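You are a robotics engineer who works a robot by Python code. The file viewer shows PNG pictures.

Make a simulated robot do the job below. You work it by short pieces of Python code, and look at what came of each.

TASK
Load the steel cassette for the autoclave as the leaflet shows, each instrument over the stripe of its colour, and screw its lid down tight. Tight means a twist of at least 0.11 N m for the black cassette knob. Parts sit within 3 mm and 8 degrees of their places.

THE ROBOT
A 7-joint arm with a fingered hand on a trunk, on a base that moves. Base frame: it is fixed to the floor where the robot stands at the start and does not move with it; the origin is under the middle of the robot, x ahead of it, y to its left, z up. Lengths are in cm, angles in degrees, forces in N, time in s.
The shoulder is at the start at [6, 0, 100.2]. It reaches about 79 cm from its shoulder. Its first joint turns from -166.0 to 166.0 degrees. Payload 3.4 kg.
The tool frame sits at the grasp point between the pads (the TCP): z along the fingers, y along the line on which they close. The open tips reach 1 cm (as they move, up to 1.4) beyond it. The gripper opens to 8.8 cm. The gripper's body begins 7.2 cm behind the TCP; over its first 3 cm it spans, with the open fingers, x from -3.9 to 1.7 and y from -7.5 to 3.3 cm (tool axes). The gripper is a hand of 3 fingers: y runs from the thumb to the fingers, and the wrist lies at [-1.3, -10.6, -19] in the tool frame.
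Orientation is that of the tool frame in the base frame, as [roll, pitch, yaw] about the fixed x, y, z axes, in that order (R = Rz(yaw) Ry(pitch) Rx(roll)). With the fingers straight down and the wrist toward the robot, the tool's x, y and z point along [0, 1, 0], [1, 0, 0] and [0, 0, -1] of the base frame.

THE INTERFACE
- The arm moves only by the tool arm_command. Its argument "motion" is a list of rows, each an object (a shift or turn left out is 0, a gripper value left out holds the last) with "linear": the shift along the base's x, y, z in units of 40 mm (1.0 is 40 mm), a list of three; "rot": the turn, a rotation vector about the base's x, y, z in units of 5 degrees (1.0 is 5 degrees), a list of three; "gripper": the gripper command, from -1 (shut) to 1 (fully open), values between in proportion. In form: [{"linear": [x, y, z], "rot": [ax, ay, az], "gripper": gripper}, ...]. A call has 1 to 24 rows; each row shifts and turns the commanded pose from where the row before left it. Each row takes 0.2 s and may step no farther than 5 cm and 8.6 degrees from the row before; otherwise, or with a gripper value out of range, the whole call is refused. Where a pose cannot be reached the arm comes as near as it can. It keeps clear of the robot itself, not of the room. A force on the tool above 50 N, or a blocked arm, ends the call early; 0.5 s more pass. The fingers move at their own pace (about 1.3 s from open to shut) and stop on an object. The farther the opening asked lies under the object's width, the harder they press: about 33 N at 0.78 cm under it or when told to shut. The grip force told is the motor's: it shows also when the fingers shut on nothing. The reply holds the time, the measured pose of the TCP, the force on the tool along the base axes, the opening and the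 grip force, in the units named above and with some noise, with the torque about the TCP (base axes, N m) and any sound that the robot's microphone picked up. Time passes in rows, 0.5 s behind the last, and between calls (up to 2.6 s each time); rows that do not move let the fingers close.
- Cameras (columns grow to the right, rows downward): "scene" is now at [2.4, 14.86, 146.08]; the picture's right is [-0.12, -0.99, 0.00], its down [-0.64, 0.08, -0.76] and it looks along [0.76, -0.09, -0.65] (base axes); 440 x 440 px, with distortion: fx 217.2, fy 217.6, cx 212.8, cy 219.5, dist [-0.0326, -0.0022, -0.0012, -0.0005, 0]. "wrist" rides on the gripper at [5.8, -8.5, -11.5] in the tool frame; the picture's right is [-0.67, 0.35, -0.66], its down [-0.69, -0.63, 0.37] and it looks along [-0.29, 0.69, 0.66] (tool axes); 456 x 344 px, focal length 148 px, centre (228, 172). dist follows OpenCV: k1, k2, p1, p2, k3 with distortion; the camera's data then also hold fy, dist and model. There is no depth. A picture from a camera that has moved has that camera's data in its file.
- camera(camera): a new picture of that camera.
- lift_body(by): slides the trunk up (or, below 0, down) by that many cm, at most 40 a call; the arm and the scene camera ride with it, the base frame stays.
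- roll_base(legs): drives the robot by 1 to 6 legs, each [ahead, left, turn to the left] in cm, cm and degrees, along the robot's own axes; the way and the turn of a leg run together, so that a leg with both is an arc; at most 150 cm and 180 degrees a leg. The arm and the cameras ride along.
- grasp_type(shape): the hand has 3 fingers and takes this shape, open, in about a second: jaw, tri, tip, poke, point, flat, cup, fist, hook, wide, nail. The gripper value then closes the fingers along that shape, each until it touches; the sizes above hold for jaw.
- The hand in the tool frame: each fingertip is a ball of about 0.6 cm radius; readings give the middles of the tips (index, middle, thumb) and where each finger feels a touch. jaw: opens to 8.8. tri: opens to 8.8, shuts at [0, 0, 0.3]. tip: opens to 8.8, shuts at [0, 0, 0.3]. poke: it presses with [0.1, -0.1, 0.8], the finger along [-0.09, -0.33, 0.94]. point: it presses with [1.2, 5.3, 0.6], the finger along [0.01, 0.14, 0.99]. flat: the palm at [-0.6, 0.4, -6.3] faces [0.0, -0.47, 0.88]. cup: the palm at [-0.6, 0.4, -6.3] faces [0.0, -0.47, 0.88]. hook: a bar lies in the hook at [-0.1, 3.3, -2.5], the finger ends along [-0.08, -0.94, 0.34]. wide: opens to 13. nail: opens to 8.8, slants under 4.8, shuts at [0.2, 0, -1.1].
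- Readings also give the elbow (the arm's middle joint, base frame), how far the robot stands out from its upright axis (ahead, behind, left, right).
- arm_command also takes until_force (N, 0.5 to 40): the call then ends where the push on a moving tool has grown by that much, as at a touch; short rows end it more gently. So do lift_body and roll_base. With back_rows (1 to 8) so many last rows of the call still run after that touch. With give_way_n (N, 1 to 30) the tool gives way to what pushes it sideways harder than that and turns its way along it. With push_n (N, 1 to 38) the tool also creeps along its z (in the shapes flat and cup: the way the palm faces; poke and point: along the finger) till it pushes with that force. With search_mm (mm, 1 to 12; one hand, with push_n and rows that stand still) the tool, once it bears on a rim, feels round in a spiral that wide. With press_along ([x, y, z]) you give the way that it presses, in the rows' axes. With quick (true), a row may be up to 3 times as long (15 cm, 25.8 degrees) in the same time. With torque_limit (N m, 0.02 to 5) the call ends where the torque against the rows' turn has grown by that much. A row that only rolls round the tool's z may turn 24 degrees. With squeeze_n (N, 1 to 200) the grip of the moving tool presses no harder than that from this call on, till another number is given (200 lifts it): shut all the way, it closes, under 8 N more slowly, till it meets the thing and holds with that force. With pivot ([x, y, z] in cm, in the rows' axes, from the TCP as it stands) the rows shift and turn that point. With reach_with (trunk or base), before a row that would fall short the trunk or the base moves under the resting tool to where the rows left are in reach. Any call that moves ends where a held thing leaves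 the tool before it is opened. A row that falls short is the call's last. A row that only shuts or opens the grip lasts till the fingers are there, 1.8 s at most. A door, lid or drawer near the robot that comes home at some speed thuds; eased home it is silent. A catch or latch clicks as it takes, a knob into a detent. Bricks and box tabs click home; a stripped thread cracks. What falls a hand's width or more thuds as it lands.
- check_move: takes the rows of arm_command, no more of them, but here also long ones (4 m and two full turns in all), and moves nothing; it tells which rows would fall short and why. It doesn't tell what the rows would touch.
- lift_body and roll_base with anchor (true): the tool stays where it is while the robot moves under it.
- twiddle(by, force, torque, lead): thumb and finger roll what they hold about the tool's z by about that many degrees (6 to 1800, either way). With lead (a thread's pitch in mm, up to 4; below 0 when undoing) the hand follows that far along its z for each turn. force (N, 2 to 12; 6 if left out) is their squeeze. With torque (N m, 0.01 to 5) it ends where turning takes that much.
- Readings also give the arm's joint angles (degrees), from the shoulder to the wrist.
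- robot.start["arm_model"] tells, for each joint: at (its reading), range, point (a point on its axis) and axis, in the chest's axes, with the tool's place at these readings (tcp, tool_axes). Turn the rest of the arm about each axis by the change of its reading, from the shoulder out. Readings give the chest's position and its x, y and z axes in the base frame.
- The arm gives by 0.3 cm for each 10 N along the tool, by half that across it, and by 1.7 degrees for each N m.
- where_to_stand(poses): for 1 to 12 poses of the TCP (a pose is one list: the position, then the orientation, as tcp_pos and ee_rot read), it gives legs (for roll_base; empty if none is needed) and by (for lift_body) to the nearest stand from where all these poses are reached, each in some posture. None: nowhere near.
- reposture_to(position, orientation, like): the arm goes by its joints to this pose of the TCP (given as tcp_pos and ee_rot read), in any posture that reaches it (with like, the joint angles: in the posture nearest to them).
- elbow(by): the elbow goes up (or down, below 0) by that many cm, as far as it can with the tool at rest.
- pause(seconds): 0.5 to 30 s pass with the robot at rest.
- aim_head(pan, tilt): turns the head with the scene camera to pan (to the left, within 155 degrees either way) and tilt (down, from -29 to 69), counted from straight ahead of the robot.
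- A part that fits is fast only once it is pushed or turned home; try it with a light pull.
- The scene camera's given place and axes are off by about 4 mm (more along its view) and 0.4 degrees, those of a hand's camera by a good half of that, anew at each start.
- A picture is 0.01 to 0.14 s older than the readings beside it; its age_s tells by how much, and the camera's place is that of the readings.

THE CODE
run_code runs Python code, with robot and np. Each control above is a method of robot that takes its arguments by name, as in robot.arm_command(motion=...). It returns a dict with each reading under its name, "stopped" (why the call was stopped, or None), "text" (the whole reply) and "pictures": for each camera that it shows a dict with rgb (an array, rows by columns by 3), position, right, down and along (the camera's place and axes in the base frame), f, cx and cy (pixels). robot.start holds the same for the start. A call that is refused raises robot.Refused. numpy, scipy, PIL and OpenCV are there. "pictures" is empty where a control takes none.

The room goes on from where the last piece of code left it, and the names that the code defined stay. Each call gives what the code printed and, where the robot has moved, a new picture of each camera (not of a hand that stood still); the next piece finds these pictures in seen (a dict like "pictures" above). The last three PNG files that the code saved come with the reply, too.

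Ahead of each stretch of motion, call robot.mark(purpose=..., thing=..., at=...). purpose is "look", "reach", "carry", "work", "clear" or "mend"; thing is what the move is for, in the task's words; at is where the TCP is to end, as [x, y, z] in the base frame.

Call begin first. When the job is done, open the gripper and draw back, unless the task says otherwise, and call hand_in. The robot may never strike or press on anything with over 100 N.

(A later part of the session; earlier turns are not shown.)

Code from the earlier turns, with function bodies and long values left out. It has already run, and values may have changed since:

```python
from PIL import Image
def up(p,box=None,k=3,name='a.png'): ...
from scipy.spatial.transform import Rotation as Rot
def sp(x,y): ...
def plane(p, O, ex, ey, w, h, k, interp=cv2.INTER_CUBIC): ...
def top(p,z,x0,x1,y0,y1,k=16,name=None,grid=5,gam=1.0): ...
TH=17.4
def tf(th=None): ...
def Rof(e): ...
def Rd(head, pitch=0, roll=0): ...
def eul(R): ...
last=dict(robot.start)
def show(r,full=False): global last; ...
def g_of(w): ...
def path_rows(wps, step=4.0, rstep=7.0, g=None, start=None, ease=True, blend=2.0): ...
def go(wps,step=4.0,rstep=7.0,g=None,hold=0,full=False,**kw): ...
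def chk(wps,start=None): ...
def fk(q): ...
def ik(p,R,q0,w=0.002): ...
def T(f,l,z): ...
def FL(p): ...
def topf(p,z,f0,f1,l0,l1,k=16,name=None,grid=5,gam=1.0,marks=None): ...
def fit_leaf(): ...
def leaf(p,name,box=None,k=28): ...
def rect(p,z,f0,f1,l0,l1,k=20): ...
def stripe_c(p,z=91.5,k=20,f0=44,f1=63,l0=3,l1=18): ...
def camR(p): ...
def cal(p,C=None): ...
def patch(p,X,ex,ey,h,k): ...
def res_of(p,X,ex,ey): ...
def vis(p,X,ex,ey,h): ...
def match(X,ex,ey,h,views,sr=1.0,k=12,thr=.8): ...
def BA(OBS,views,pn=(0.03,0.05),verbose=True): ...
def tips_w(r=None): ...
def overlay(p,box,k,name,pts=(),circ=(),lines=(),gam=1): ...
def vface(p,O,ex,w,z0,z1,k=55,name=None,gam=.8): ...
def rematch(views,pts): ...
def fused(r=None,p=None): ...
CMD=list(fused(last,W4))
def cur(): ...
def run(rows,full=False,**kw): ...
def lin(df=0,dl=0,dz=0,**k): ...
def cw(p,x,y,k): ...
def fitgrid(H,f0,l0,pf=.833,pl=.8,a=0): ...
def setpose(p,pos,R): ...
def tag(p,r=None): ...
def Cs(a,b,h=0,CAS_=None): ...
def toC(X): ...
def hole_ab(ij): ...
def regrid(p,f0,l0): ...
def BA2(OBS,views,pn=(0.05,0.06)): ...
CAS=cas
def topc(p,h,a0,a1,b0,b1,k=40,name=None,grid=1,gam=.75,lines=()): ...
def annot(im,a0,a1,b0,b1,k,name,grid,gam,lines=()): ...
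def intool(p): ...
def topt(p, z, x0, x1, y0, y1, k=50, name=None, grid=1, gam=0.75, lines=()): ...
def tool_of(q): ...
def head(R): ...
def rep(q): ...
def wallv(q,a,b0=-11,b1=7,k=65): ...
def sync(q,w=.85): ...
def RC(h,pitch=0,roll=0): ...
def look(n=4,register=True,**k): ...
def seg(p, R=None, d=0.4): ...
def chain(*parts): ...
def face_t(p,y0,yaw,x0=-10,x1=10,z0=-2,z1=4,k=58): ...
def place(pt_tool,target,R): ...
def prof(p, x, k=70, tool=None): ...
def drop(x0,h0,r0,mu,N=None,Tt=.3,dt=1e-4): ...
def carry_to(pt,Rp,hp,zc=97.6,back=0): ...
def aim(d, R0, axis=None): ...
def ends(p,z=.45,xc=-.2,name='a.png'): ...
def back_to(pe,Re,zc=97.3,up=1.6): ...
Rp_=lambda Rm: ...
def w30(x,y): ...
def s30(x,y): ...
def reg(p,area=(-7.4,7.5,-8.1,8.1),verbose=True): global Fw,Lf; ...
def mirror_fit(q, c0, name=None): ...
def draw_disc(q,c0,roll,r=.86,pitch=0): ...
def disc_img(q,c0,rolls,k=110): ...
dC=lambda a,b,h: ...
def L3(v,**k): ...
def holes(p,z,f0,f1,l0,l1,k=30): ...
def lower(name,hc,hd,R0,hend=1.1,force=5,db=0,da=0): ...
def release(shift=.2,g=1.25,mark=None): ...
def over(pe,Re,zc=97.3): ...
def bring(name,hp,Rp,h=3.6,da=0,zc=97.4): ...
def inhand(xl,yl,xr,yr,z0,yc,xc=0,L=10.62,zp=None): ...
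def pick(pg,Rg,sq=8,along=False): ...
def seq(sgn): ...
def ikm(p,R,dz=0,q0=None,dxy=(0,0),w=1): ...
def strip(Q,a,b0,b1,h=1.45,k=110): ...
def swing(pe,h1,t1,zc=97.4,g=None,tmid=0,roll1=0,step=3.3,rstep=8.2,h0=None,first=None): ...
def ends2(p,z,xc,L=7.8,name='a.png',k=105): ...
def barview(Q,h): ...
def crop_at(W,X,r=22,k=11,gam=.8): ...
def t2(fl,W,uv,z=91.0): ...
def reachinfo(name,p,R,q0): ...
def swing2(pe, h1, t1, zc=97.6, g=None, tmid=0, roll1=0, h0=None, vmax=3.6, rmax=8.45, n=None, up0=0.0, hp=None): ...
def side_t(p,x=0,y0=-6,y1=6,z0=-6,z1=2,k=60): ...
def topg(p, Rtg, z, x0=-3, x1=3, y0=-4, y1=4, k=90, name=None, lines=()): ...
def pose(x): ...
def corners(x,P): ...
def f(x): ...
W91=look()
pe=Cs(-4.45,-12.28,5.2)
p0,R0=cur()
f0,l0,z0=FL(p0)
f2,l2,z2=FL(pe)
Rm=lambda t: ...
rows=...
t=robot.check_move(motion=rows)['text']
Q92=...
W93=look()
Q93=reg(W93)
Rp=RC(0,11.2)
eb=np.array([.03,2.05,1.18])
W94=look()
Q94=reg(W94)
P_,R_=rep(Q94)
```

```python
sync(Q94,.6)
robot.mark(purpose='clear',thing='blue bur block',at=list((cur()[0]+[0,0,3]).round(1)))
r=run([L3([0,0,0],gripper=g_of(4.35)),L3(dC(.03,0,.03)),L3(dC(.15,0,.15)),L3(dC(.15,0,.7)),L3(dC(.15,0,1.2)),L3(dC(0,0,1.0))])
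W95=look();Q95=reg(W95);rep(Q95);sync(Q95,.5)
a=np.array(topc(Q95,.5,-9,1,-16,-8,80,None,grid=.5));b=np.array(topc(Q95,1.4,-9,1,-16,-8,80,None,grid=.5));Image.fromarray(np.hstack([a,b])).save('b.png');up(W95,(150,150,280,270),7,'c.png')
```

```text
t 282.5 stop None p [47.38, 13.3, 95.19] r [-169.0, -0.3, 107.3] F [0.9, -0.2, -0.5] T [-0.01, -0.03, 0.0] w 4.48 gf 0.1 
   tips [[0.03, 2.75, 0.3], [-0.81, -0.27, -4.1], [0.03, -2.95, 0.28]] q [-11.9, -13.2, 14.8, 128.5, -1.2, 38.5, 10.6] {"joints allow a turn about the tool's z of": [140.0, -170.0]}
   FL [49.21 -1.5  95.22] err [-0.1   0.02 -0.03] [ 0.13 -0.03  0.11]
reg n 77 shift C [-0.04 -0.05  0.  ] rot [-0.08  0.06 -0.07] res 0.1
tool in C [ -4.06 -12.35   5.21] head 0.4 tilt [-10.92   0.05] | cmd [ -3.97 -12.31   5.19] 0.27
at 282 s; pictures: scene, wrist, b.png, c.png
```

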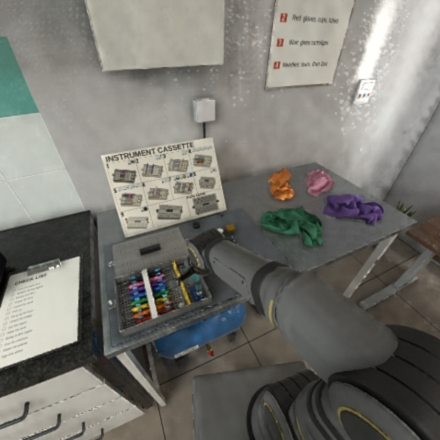

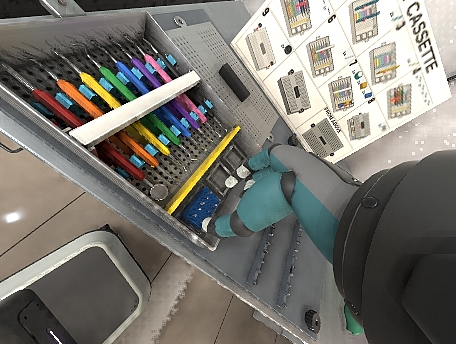

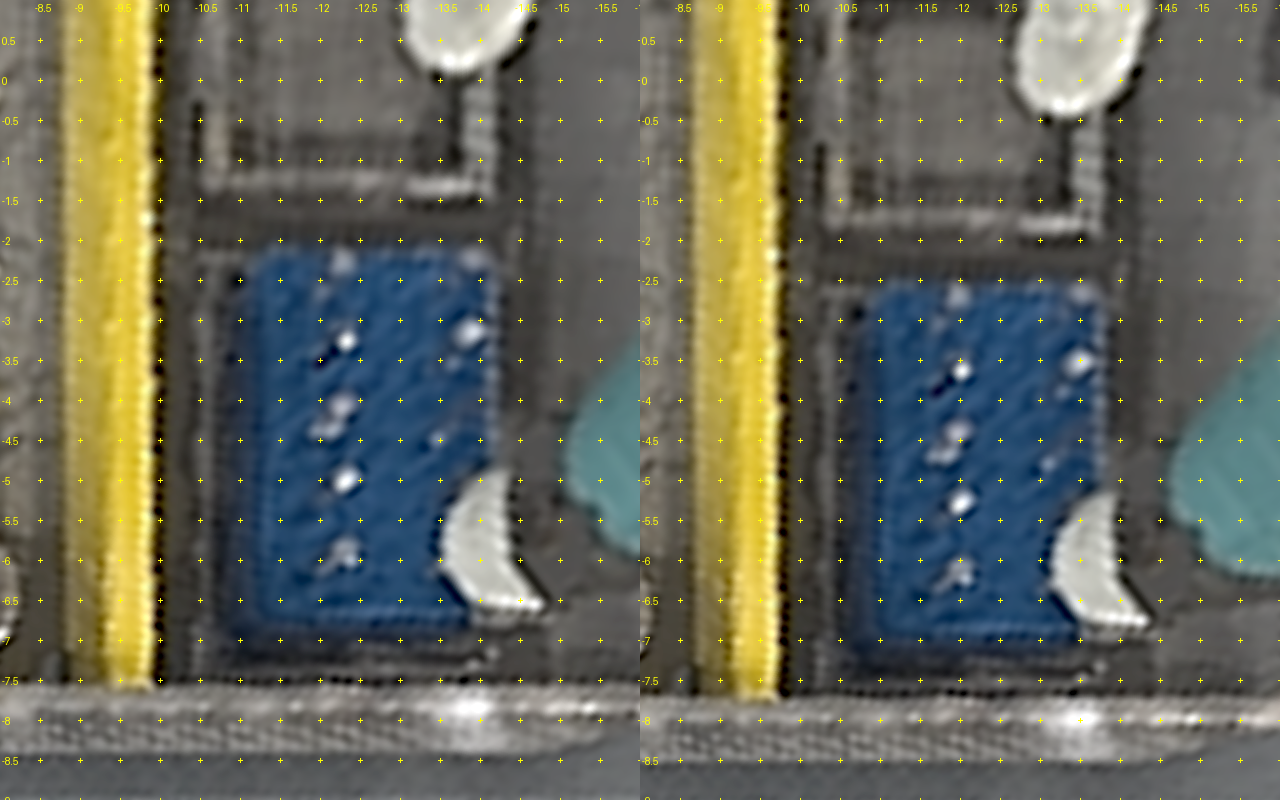

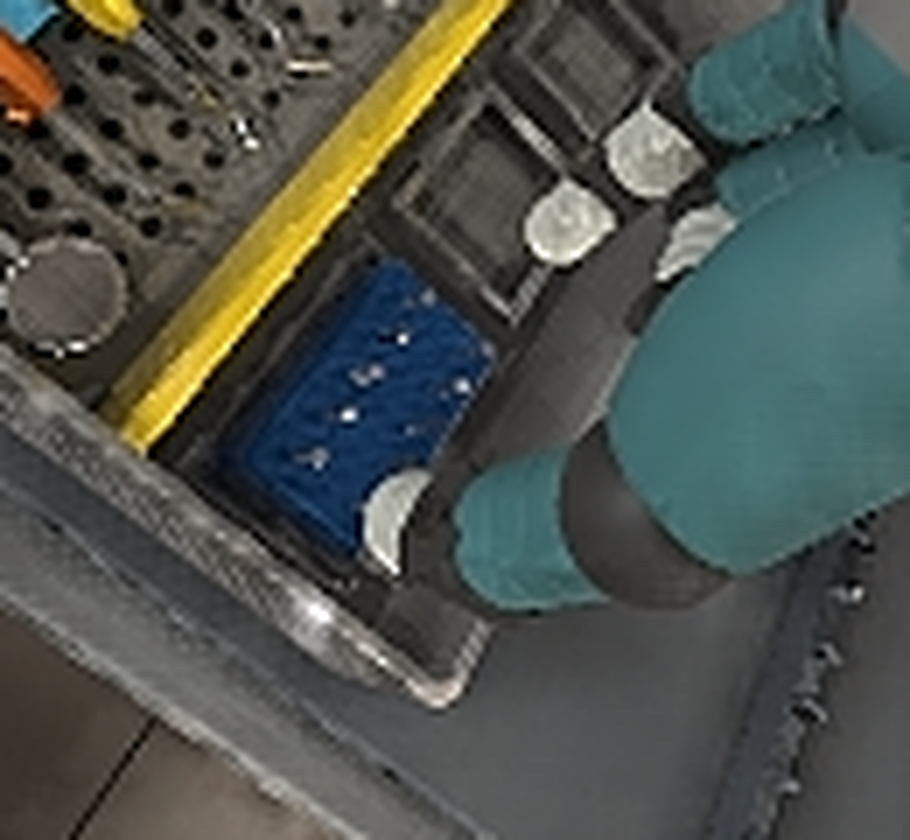

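```python
JAR=T(68.67,-18.11,89.83)
Rg=Rd(TH+40,4);pg=place([0,-.1,.3],JAR+[0,0,1.1],Rg);pe=pg+[0,0,2.3]
rows=swing2(pe,TH+40,4,97.4,g=g_of(3.2))
print(np.array([FL(s[0]) for s in swing2.S]).round(1).T)
if rows:
    robot.mark(purpose='reach',thing='teal jar',at=list(pg.round(1)))
    r=run(rows);print(last['elbow'])
    W96=look();up(W96,None,2.2,'c.png');topf(cal(W96),91.83,64,74,-26,-13,70,'a.png',grid=1,gam=.8);print(FL(W96['tcp'][0]),FL(W96['position']))
```

```text
10 rows every row is in reach max rot 6.12
[[ 49.2  49.6  52.2  54.8  57.4  60.   62.6  65.3  67.9  68.8  68.8]
 [ -1.5  -1.8  -4.   -6.2  -8.4 -10.6 -12.9 -15.1 -17.3 -18.  -18. ]
 [ 95.3  97.   97.4  97.4  97.4  97.4  97.4  97.4  97.2  94.9  93.5]]
t 285.2 stop None p [71.09, 3.4, 93.33] r [-175.6, -0.2, 147.0] F [-0.4, -1.3, -0.5] T [0.04, 0.01, -0.02] w 3.03 gf 0.1 
   tips [[-0.01, 2.14, 0.4], [-0.63, -0.3, -3.95], [-0.03, -2.3, 0.37]] q [3.7, 38.7, 2.2, 67.4, 30.9, 60.0, -71.7] {"joints allow a turn about the tool's z of": [140.0, -30.0]}
   FL [ 68.87 -17.97  93.3 ] err [ 0.11  0.06 -0.22] [-0.07  0.42 -0.33]
[36.51, -3.91, 118.5]
[ 68.88664258 -17.96322763  93.34329583] [ 59.14242325 -18.27357018 105.46536978]
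at 285 s; pictures: scene, wrist, c.png, a.png
```

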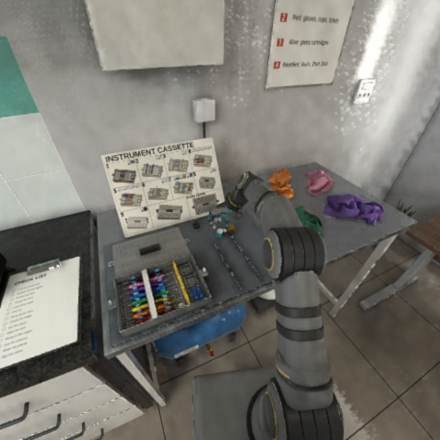

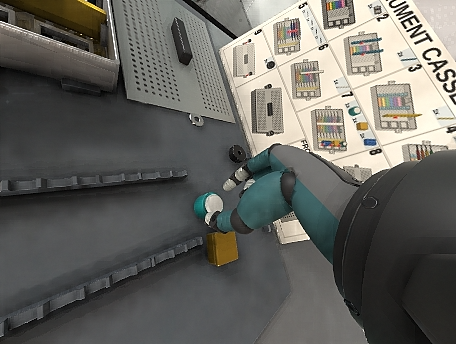

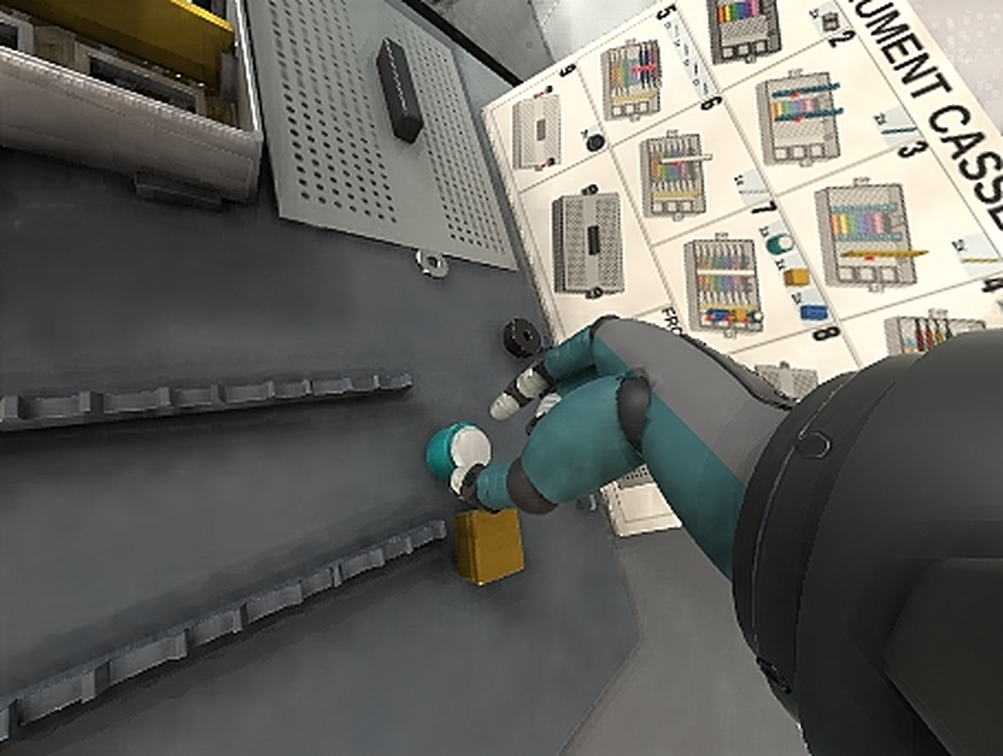

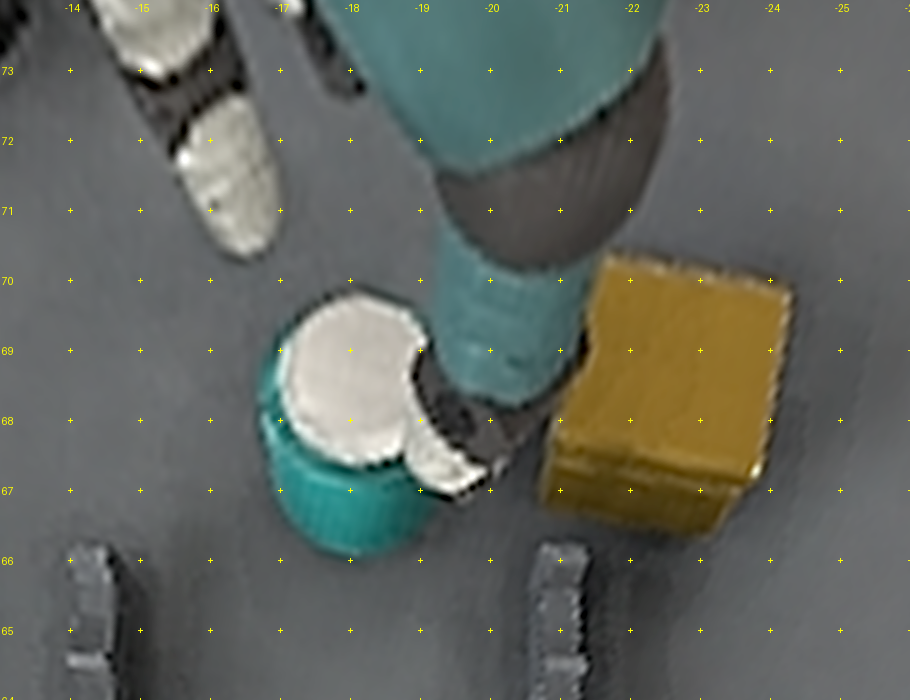

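```python
CMD[0]=CMD[0]+.6*(W96['tcp'][0]-CMD[0])
pg=place([-.02,-.08,.33],T(68.68,-18.12,90.93),Rg)
W97=pick(pg,Rg,sq=7)
if W97 is None:W97=look()
topg(W97,Rot.identity(),-.55,name='a.png');up(W97,(160,140,290,260),7,'c.png');print([FL(q).round(2) for q in tips_w()])
```

```text
t 286.8 stop None p [70.91, 3.31, 91.48] r [-175.7, -0.1, 147.1] F [-0.7, 0.1, 0.1] T [-0.01, 0.03, -0.02] w 3.03 gf 0.1 
   tips [[-0.01, 2.14, 0.4], [-0.63, -0.3, -3.95], [-0.03, -2.3, 0.37]] q [4.2, 39.4, 2.7, 69.9, 31.5, 57.1, -73.5] {"joints allow a turn about the tool's z of": [150.0, -30.0]}
   FL [ 68.72 -18.05  91.4 ] err [-0.03 -0.01  0.15] [-0.11  0.32 -0.39]
depth err [-0.04  0.01 -0.13]
t 288.1 stop None p [70.91, 3.31, 91.48] r [-175.6, -0.1, 147.0] F [0.4, 1.1, 0.4] T [-0.03, -0.04, -0.05] w 2.37 gf 7.1 
   tips [[-0.04, 1.66, 0.31], [-0.61, -0.32, -4.51], [0.06, -1.93, 0.19]] q [4.2, 39.4, 2.7, 69.9, 31.5, 57.1, -73.5] {'mean force': [0.3, -0.01, -0.04], 'touch': [[0.04, 1.35, 0.45], None, [-0.05, -1.39, 0.19]], "joints allow a turn about the tool's z of": [150.0, -30.0]}
   FL [ 68.72 -18.05  91.4 ] err [-0.02 -0.01  0.11] [-0.14  0.36 -0.44]
tcp [ 68.78 -18.06  91.38] aim [ 68.75 -18.04  91.25]
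[array([ 69.94, -17.04,  91.04]), array([ 69.07, -18.51,  96.  ]), array([ 67.12, -19.24,  91.44])]
at 288 s; pictures: scene, wrist, a.png, c.png
```

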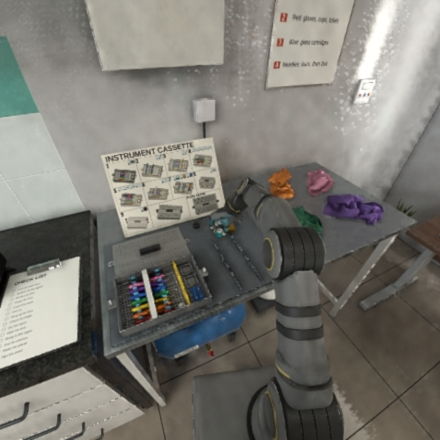

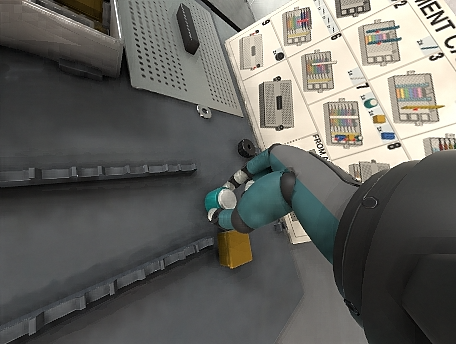

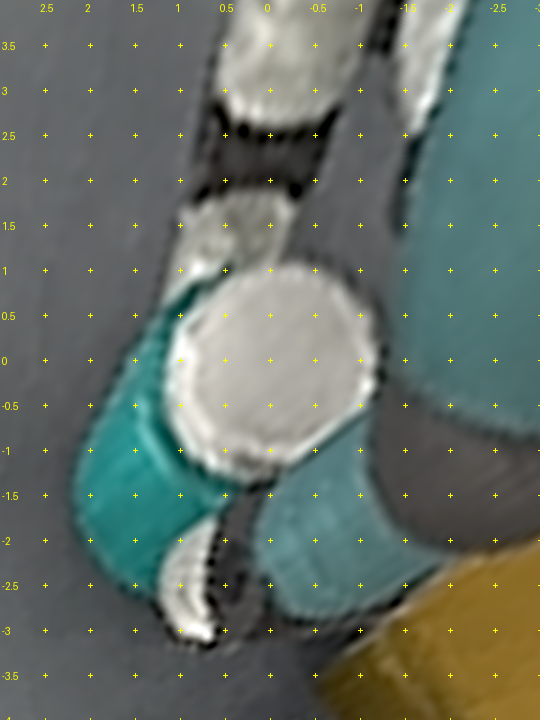

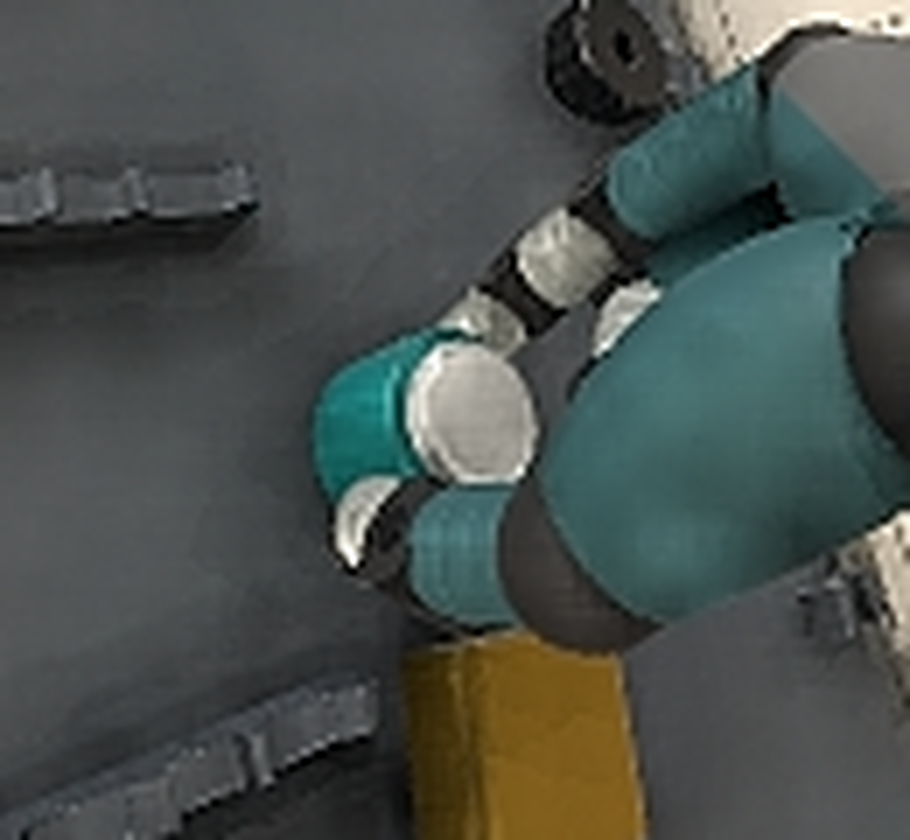

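```python
r=run([L3([0,0,0],gripper=g_of(2.85)),L3([0,0,-.12]),L3([0,0,-.12]),dict(gripper=-1)],squeeze_n=7)
W97=look()
topg(W97,Rot.identity(),-.7,name='a.png');print([FL(q).round(2) for q in tips_w()],FL(W97['tcp'][0]))
```

```text
t 290.4 stop None p [70.86, 3.29, 91.05] r [-175.6, -0.1, 147.0] F [-0.2, 0.5, -0.3] T [0.03, 0.02, 0.01] w 2.28 gf 7.5 
   tips [[-0.02, 1.64, 0.32], [-0.61, -0.32, -4.51], [0.06, -1.93, 0.19]] q [4.3, 39.6, 2.8, 70.2, 31.6, 56.8, -73.8] {'touch': [[-0.05, 1.31, 0.33], None, [-0.03, -1.55, 0.15]], "joints allow a turn about the tool's z of": [150.0, -30.0]}
   FL [ 68.67 -18.05  91.02] err [-0.07 -0.01 -0.06] [-0.11  0.41 -0.41]
[array([ 69.85, -17.04,  90.61]), array([ 69.02, -18.51,  95.57]), array([ 67.07, -19.24,  91.01])] [ 68.74982608 -18.05870205  91.02753942]
at 290 s; pictures: scene, wrist, a.png
```

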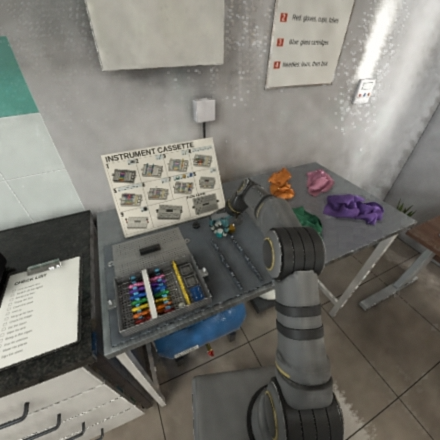

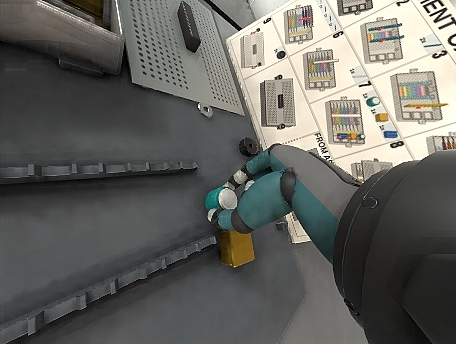

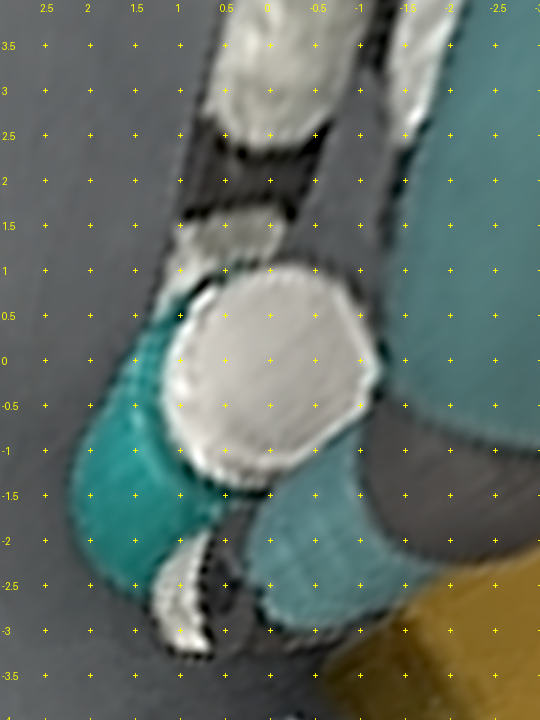

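```python
pe=Cs(4.8,-12.28,5.2);Rp=RC(180,6)
rows=swing2(pe,CAS[3]+180,6,96.4,tmid=14,vmax=2.8,rmax=8.3)
print(np.array([FL(s[0]) for s in swing2.S]).round(1).T)
q,m,e,el=ikm(Cs(4.9,-12.28,1.6),Rp,0,np.array([-1,47,44,66,-20,103,-155.]));print(q.round(0),m)
if rows:
    t=robot.check_move(motion=rows+[lin(dz=-3.6)])['text'];print(t)
    if t.startswith('every'):
        robot.mark(purpose='carry',thing='teal jar',at=list(Cs(4.9,-12.28,1.6).round(1)))
        r=run(rows);print(last['elbow'])
        W98=look();Q98=reg(W98);rep(Q98)
        Image.fromarray(np.hstack([np.array(topg(W97,Rot.identity(),-.8)),np.array(topg(W98,Rot.identity(),-.8))])).save('a.png');topc(Q98,.5,-8,10,-17,-8,55,'b.png');up(W98,None,2.2,'c.png')
```

```text
19 rows every row is in reach max rot 8.21
[[ 68.7  68.7  68.7  68.6  68.2  67.6  67.   66.2  65.4  64.5  63.6  62.7
   61.8  60.9  60.1  59.4  58.8  58.3  58.1  58.1]
 [-18.  -18.  -18.  -17.8 -17.2 -16.4 -15.3 -14.2 -12.9 -11.5 -10.1  -8.7
   -7.3  -6.   -4.7  -3.6  -2.7  -2.   -1.6  -1.6]
 [ 91.1  92.1  93.5  95.2  96.2  96.4  96.4  96.4  96.4  96.4  96.4  96.4
   96.4  96.4  96.4  96.4  96.4  96.2  95.9  95.3]]
[  -6.   48.   36.   61.  -16.  106. -158.] 8.52873267965802
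every row is in reach
fingertips at the last pose, as now bent (base frame): [[54.3, 15.5, 91.2], [55.4, 16.5, 96.2], [57.6, 16.5, 91.7]]
t 295.5 stop None p [55.74, 15.86, 95.29] r [-174.1, -0.1, -73.4] F [-0.2, 0.1, -0.1] T [0.02, -0.02, 0.03] w 2.2 gf 6.9 
   tips [[-0.02, 1.64, 0.32], [-0.69, -0.26, -4.88], [0.06, -1.93, 0.19]] q [-14.1, 43.9, 22.4, 57.4, -6.7, 111.0, -162.5] {'touch': [[-0.04, 1.33, 0.35], None, [-0.01, -1.5, 0.19]], "joints allow a turn about the tool's z of": [160.0, -20.0]}
   FL [57.98 -1.52 95.27] err [-0.08  0.04  0.01] [-0.16  0.06 -0.36]
[36.87, 3.28, 116.73]
reg: few inliers 4
tool in C [  4.62 -12.07   5.25] head -180.33 tilt [ 5.97 -0.23] | cmd [  4.78 -12.27   5.2 ] -180.0
at 296 s; pictures: scene, wrist, a.png, b.png, c.png
```

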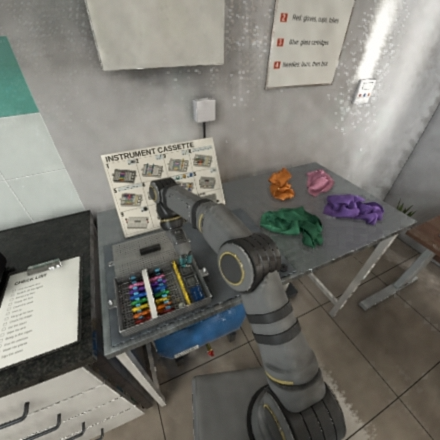

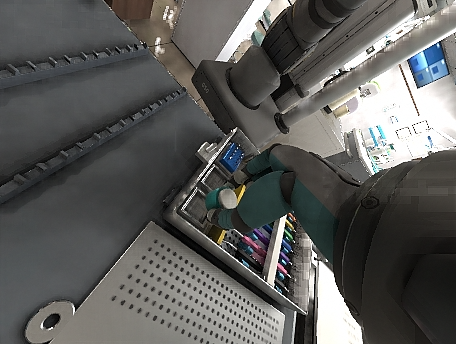

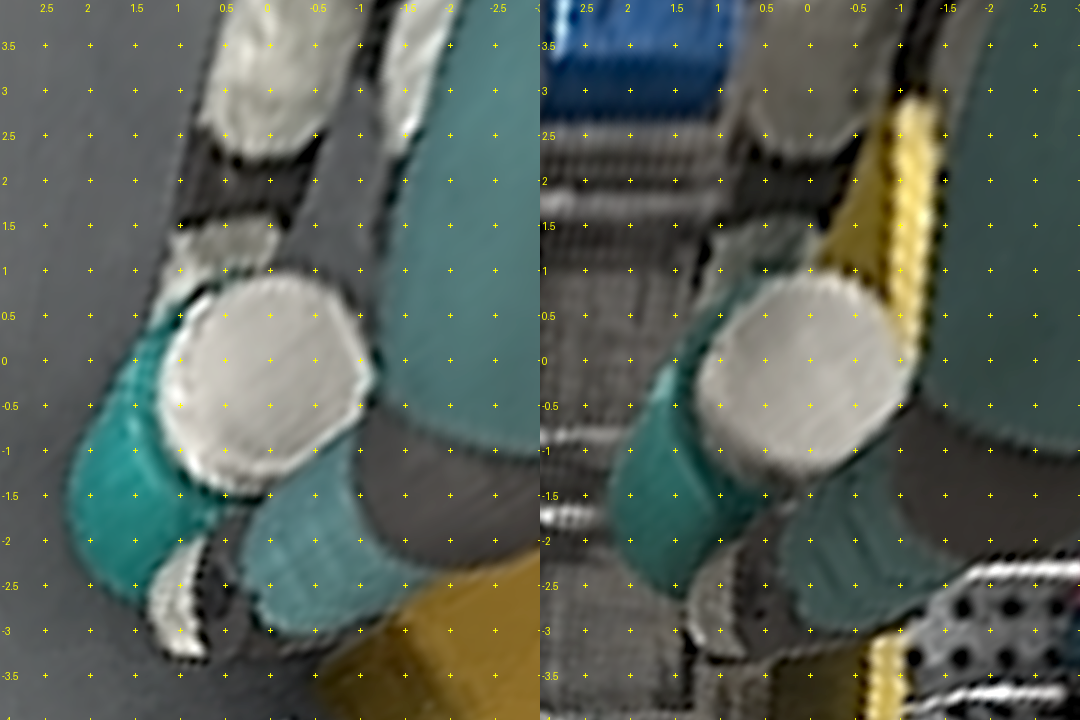

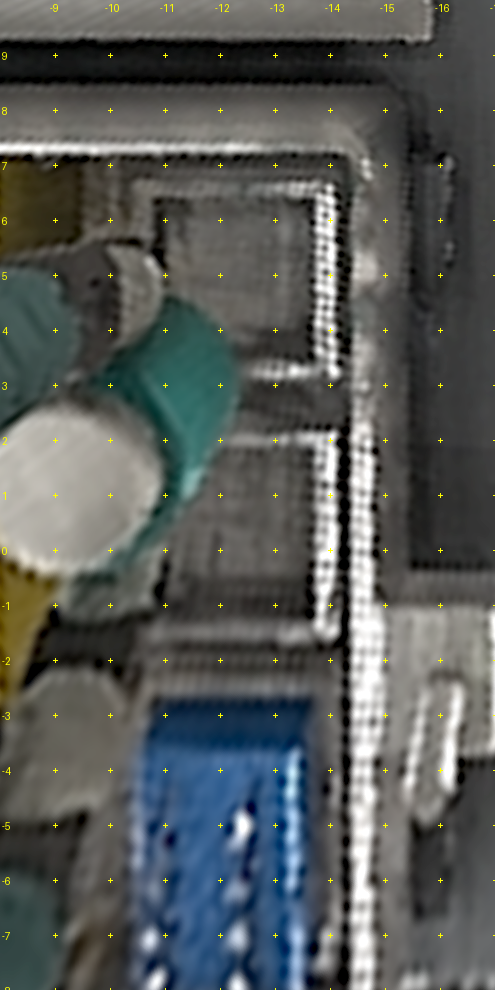

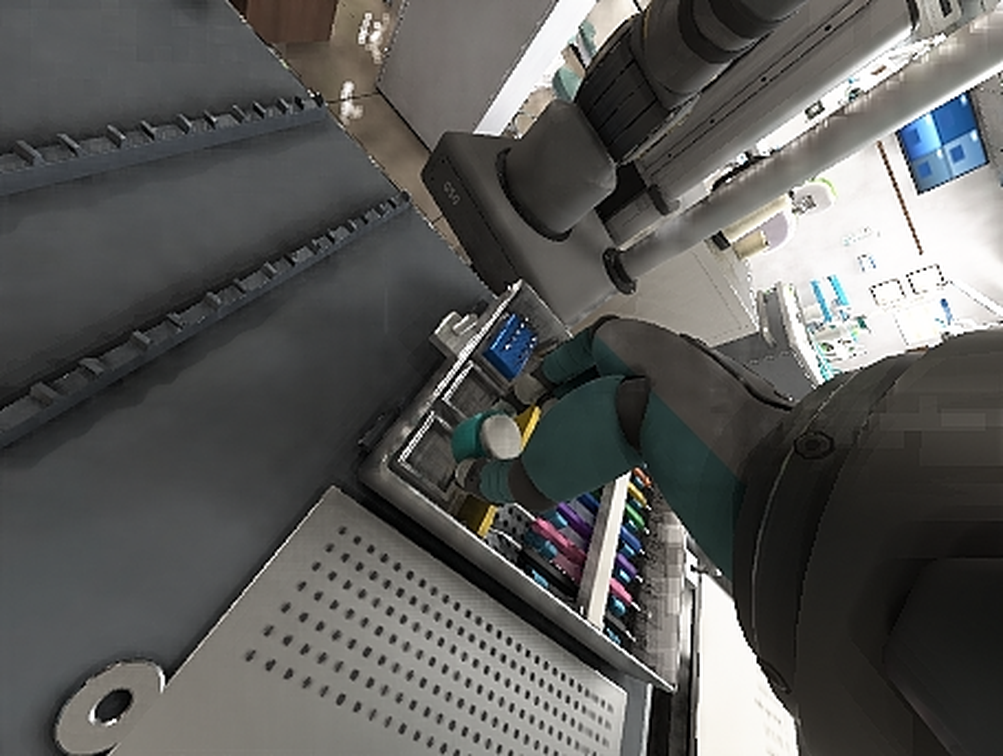

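```python
P_,R_=tool_of(Q98);CMD[0]=CMD[0]+.7*(P_+dC(.08,-.07,0)-CMD[0])
jb=np.array([.05,-.07,1.25]);Rp=RC(180,6)
r=run(chain((place(jb,Cs(4.93,-12.28,2.6),Rp),Rp,.5),(place(jb,Cs(4.97,-12.28,.85),Rp),None,.35)),until_force=3)
W99=look(6);Q99=reg(W99);P_,R_=rep(Q99);print(toC(P_+R_.apply(jb)))
t=np.linspace(0,2*np.pi,60)
a=np.array(topc(Q99,.5,1,9,-16,-8,90,None,grid=.5));b=np.array(topc(Q99,.85,1,9,-16,-8,90,None,grid=.5));Image.fromarray(np.hstack([a,b])).save('b.png');up(W99,(160,140,290,260),7,'c.png');print(toC(Q99['position']))
```

```text
t 297.8 stop None p [55.76, 15.97, 92.22] r [-174.1, -0.1, -73.4] F [0.1, -0.9, -0.2] T [0.0, 0.06, -0.03] w 2.2 gf 7.1 
   tips [[0.0, 1.68, 0.41], [-0.66, -0.14, -4.94], [0.01, -1.82, 0.21]] q [-15.2, 44.7, 19.2, 61.4, -5.5, 105.8, -163.8] {'touch': [[-0.04, 1.46, 0.4], None, [0.0, -1.38, 0.17]], "joints allow a turn about the tool's z of": [160.0, -30.0]}
   FL [58.01 -1.5  92.17] err [-0.02  0.01  0.03] [-0.17  0.06 -0.4 ]
reg: few inliers 7
tool in C [  4.68 -12.09   2.06] head -180.33 tilt [ 5.94 -0.24] | cmd [  4.76 -12.23   2.09] -180.0
[  4.88103545 -12.14527955   0.8227874 ]
[ 12.19918221 -18.23588487  14.34692601]
at 298 s; pictures: scene, wrist, b.png, c.png
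```

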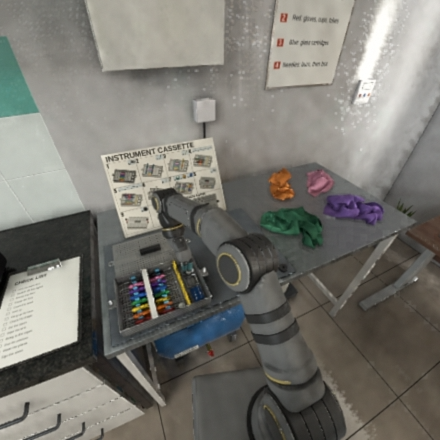

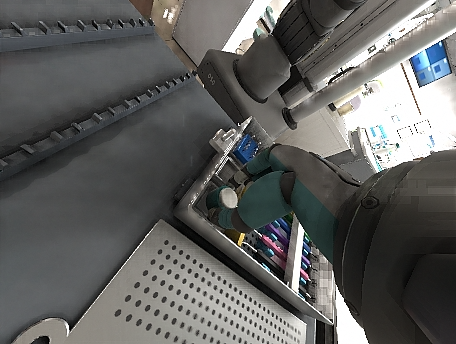

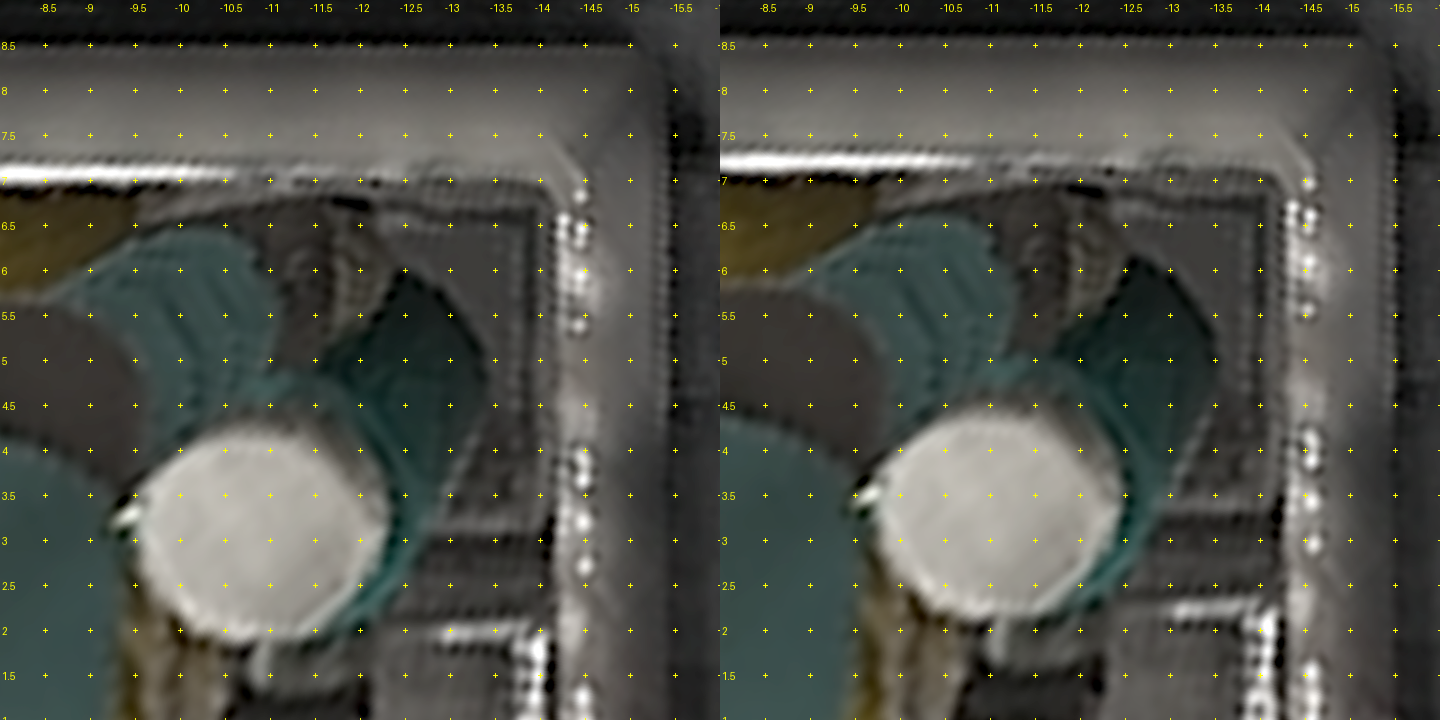

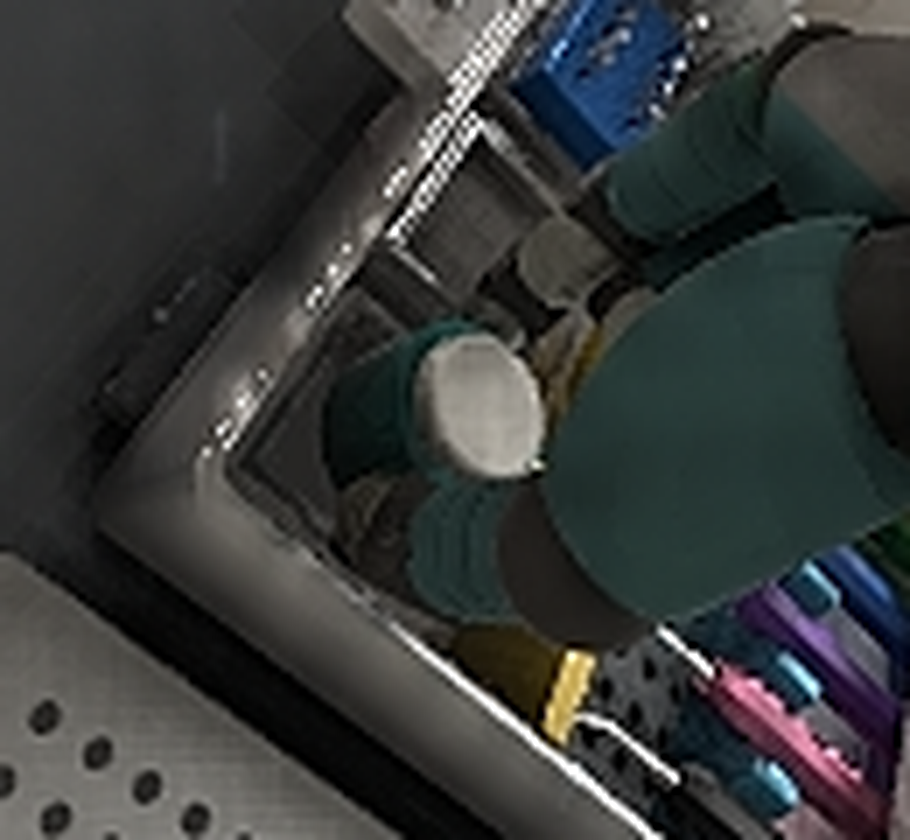

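```python
r=run([L3(dC(-.03,0,-.15))]+[L3(dC(0,0,-.15))]*5,until_force=3)
W100=look(6);Q100=cal(W100);P_,R_=rep(Q100);print(toC(P_+R_.apply(jb)))
a=np.array(topc(Q100,.5,1,9,-16,-8,90,None,grid=.5,gam=.6));Image.fromarray(a).save('b.png')
```

```text
t 299.1 stop stopped in row 4: the force on the tool changed by as much as was asked; the commanded pose now lies on the row's line, as far along as the tool got p [55.81, 15.85, 92.08] r [-174.1, -0.1, -73.4] F [-0.3, 0.3, -0.4] T [0.0, 0.01, 0.02] w 2.23 gf 7.4 
   tips [[-0.01, 1.61, 0.38], [-0.66, -0.14, -4.94], [0.04, -1.93, 0.19]] q [-15.1, 44.6, 19.2, 61.8, -5.5, 105.5, -164.0] {'touch': [[0.03, 1.38, 0.4], None, [0.03, -1.55, 0.2]], "joints allow a turn about the tool's z of": [160.0, -30.0], 'stopped in row 4': "the force on the tool changed by as much as was asked; the commanded pose now lies on the row's line, as far along as the tool got"}
   FL [58.   -1.58 92.04] err [ 0.   -0.08  0.79] [-0.12  0.06 -0.34]
tool in C [  4.67 -12.13   1.92] head -180.31 tilt [ 5.94 -0.22] | cmd [  4.74 -12.3    1.98] -180.0
[  4.87359565 -12.19004642   0.68126503]
at 299 s; pictures: scene, wrist, b.png
```

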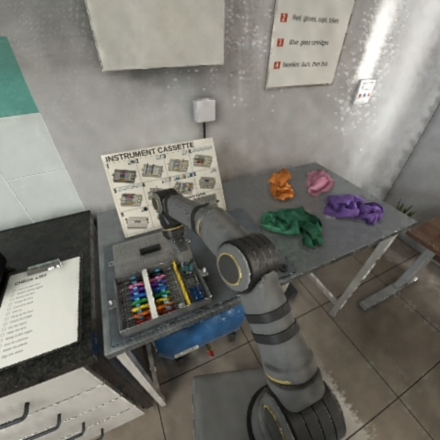

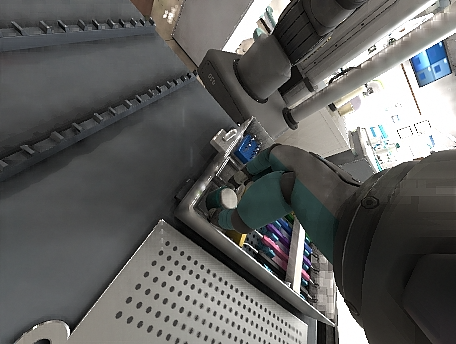

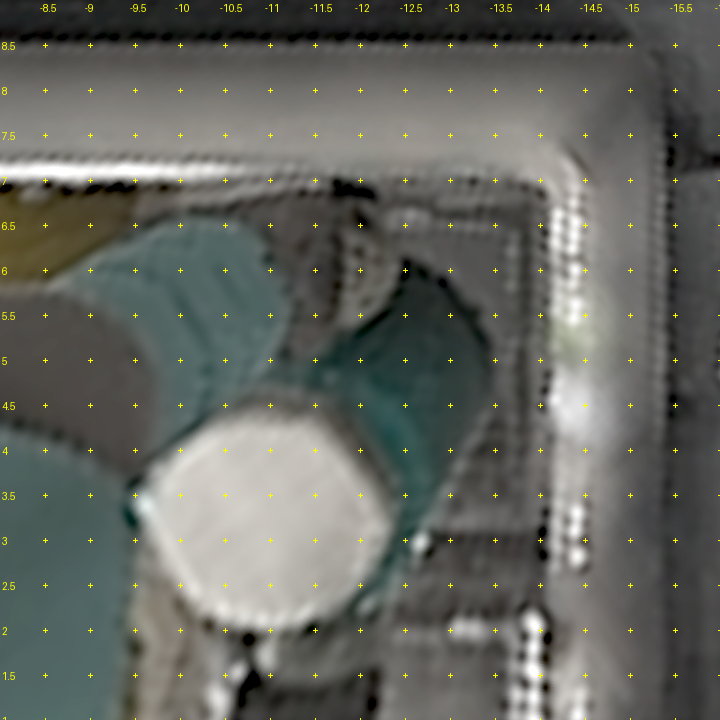

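```python
robot.mark(purpose='clear',thing='teal jar',at=list((cur()[0]+[0,0,3]).round(1)))
r=run([L3([0,0,0],gripper=g_of(2.8)),L3(dC(-.02,0,.03)),L3(dC(-.1,0,.2)),L3(dC(-.08,0,.7)),L3(dC(0,0,1.2)),L3(dC(0,0,1.0))])
W101=look(6);Q101=cal(W101);P_,R_=rep(Q101)
a=np.array(topc(Q101,.5,1,9,-16,-8,85,None,grid=.5,gam=.6));b=np.array(topc(Q101,2.0,1,9,-16,-8,85,None,grid=.5,gam=.6));Image.fromarray(np.hstack([a,b])).save('b.png');up(W101,(160,140,290,260),7,'c.png')
for ro in(-8,-11,-14):reachinfo('amber +80 roll %d'%ro,T(69.05,-22.7,91.2),Rd(TH+79.5,0,ro),[0,60,0,30,0,100,-90])
```

```text
t 302.0 stop None p [55.58, 15.67, 95.02] r [-174.1, -0.1, -73.4] F [-0.4, -0.1, -1.2] T [0.0, -0.02, 0.0] w 3.08 gf 0.0 
   tips [[-0.04, 2.05, 0.33], [-0.8, -0.35, -4.13], [0.03, -2.16, 0.24]] q [-15.1, 42.9, 19.8, 59.0, -5.2, 110.0, -163.6] {"joints allow a turn about the tool's z of": [160.0, -20.0]}
   FL [57.74 -1.64 95.03] err [-0.06 -0.06 -0.14] [-0.14  0.07 -0.33]
tool in C [  4.45 -12.16   5.03] head -180.28 tilt [ 5.94 -0.2 ] | cmd [  4.52 -12.32   5.08] -180.0
amber +80 roll -8 [  15.   62.   19.   34.   21.   87. -107.] margin 28.1 err 0.0 [ 42.  -8. 109.]
amber +80 roll -11 [  17.   57.   18.   43.   23.   81. -111.] margin 33.7 err 0.0 [ 41.  -9. 112.]
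amber +80 roll -14 [  18.   54.   18.   50.   25.   77. -115.] margin 38.5 err 0.0 [ 40.  -9. 113.]
at 302 s; pictures: scene, wrist, b.png, c.png
```

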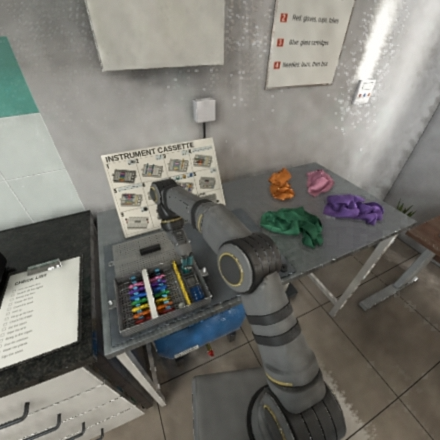

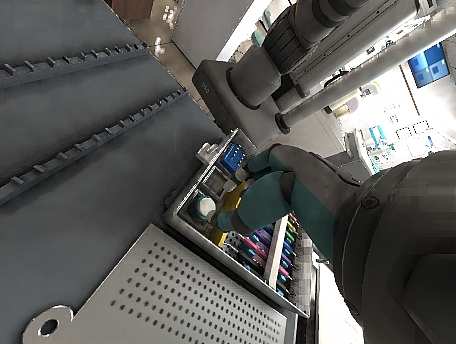

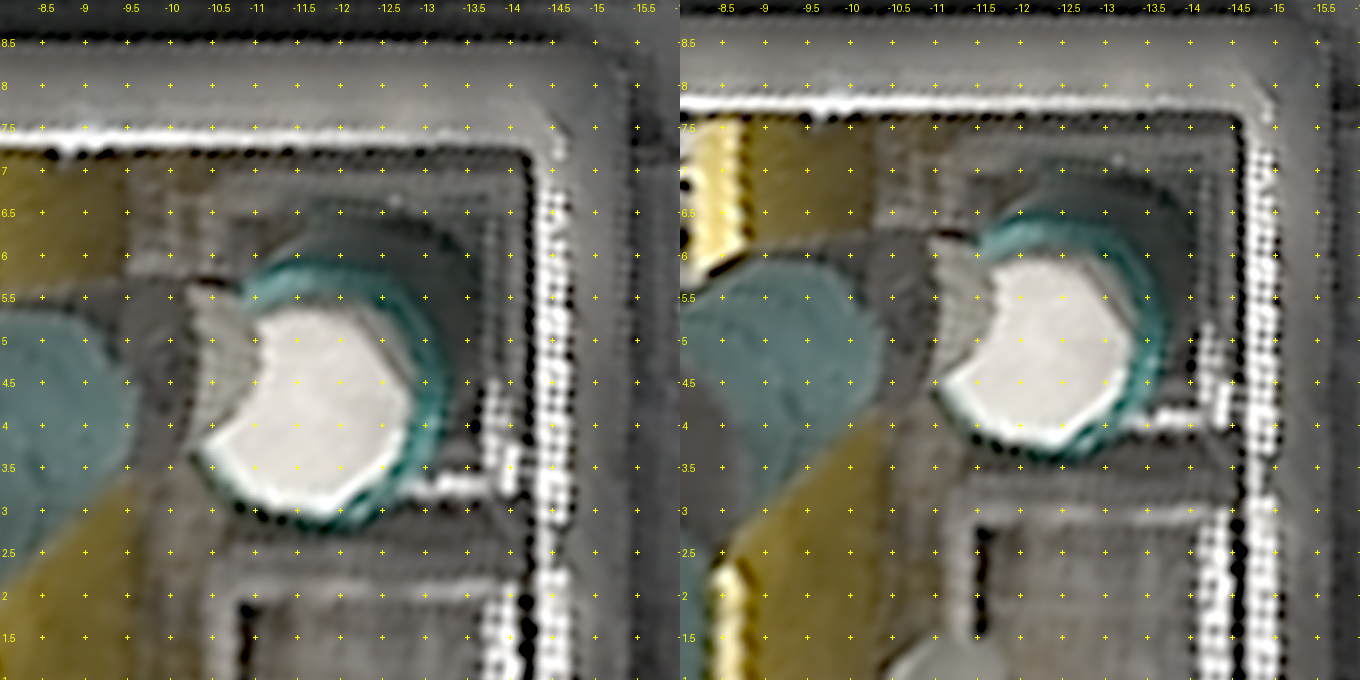

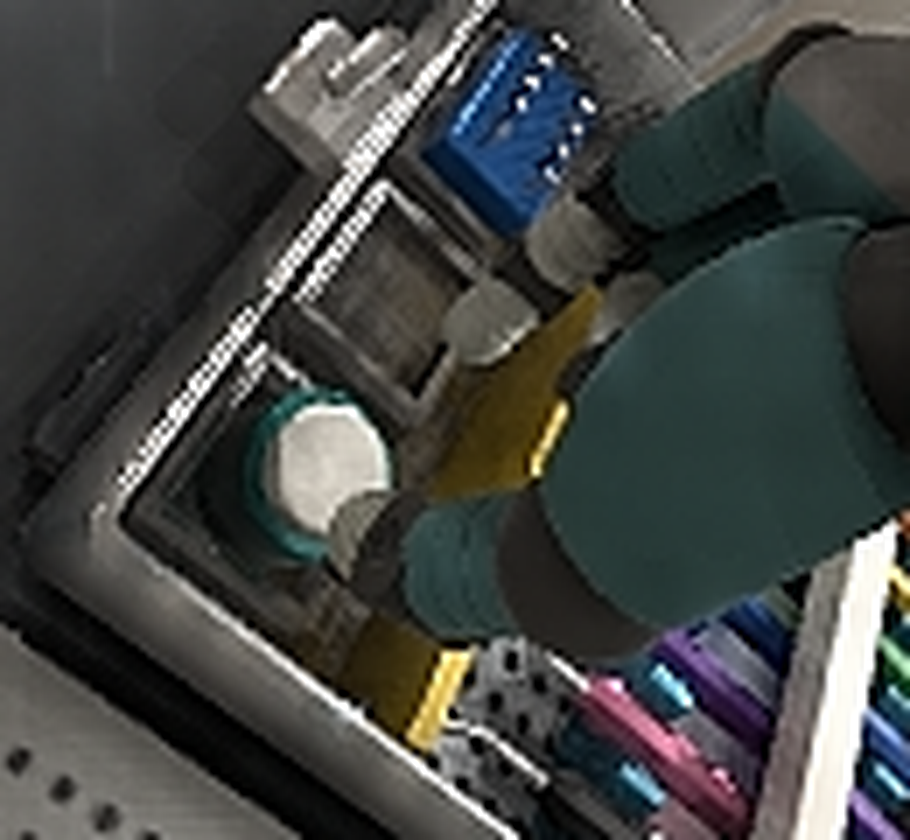

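```python
AMB=T(69.05,-22.7,89.85)
Rg=Rd(TH+79.5,-4,-8);pg=place([0,-.1,.3],AMB+[0,0,1.12],Rg);pe=pg+[0,0,2.2]
rows=swing2(pe,TH+79.5,-4,96.4,g=g_of(3.45),tmid=10,roll1=-8,h0=head(cur()[1])%360)
print(np.array([FL(s[0]) for s in swing2.S]).round(1).T)
if rows:
    robot.mark(purpose='reach',thing='amber box',at=list(pg.round(1)))
    r=run(rows);print(last['elbow'])
    W102=look();up(W102,None,2.2,'c.png');topf(cal(W102),91.67,65,74,-28,-17,80,'a.png',grid=1,gam=.8);print(FL(W102['tcp'][0]),FL(W102['position']))
```

```text
13 rows would fall short: row 9, 10 (row 9: the arm is stretched; short by 1.5 cm and 5.0 degrees; another posture of the arm reaches the last pose; with reach_with the robot looks for a place from which the rows are in reach) max rot 8.34
[[ 57.8  57.8  58.4  59.2  60.4  61.7  63.   64.4  65.7  66.9  67.9  68.6
   69.   69. ]
 [ -1.6  -1.7  -2.7  -4.3  -6.4  -8.8 -11.4 -13.9 -16.4 -18.6 -20.5 -21.9
  -22.6 -22.6]
 [ 95.1  95.9  96.4  96.4  96.4  96.4  96.4  96.4  96.4  96.4  96.4  96.1
   95.   93.5]]
at 302 s; pictures: scene, wrist
```

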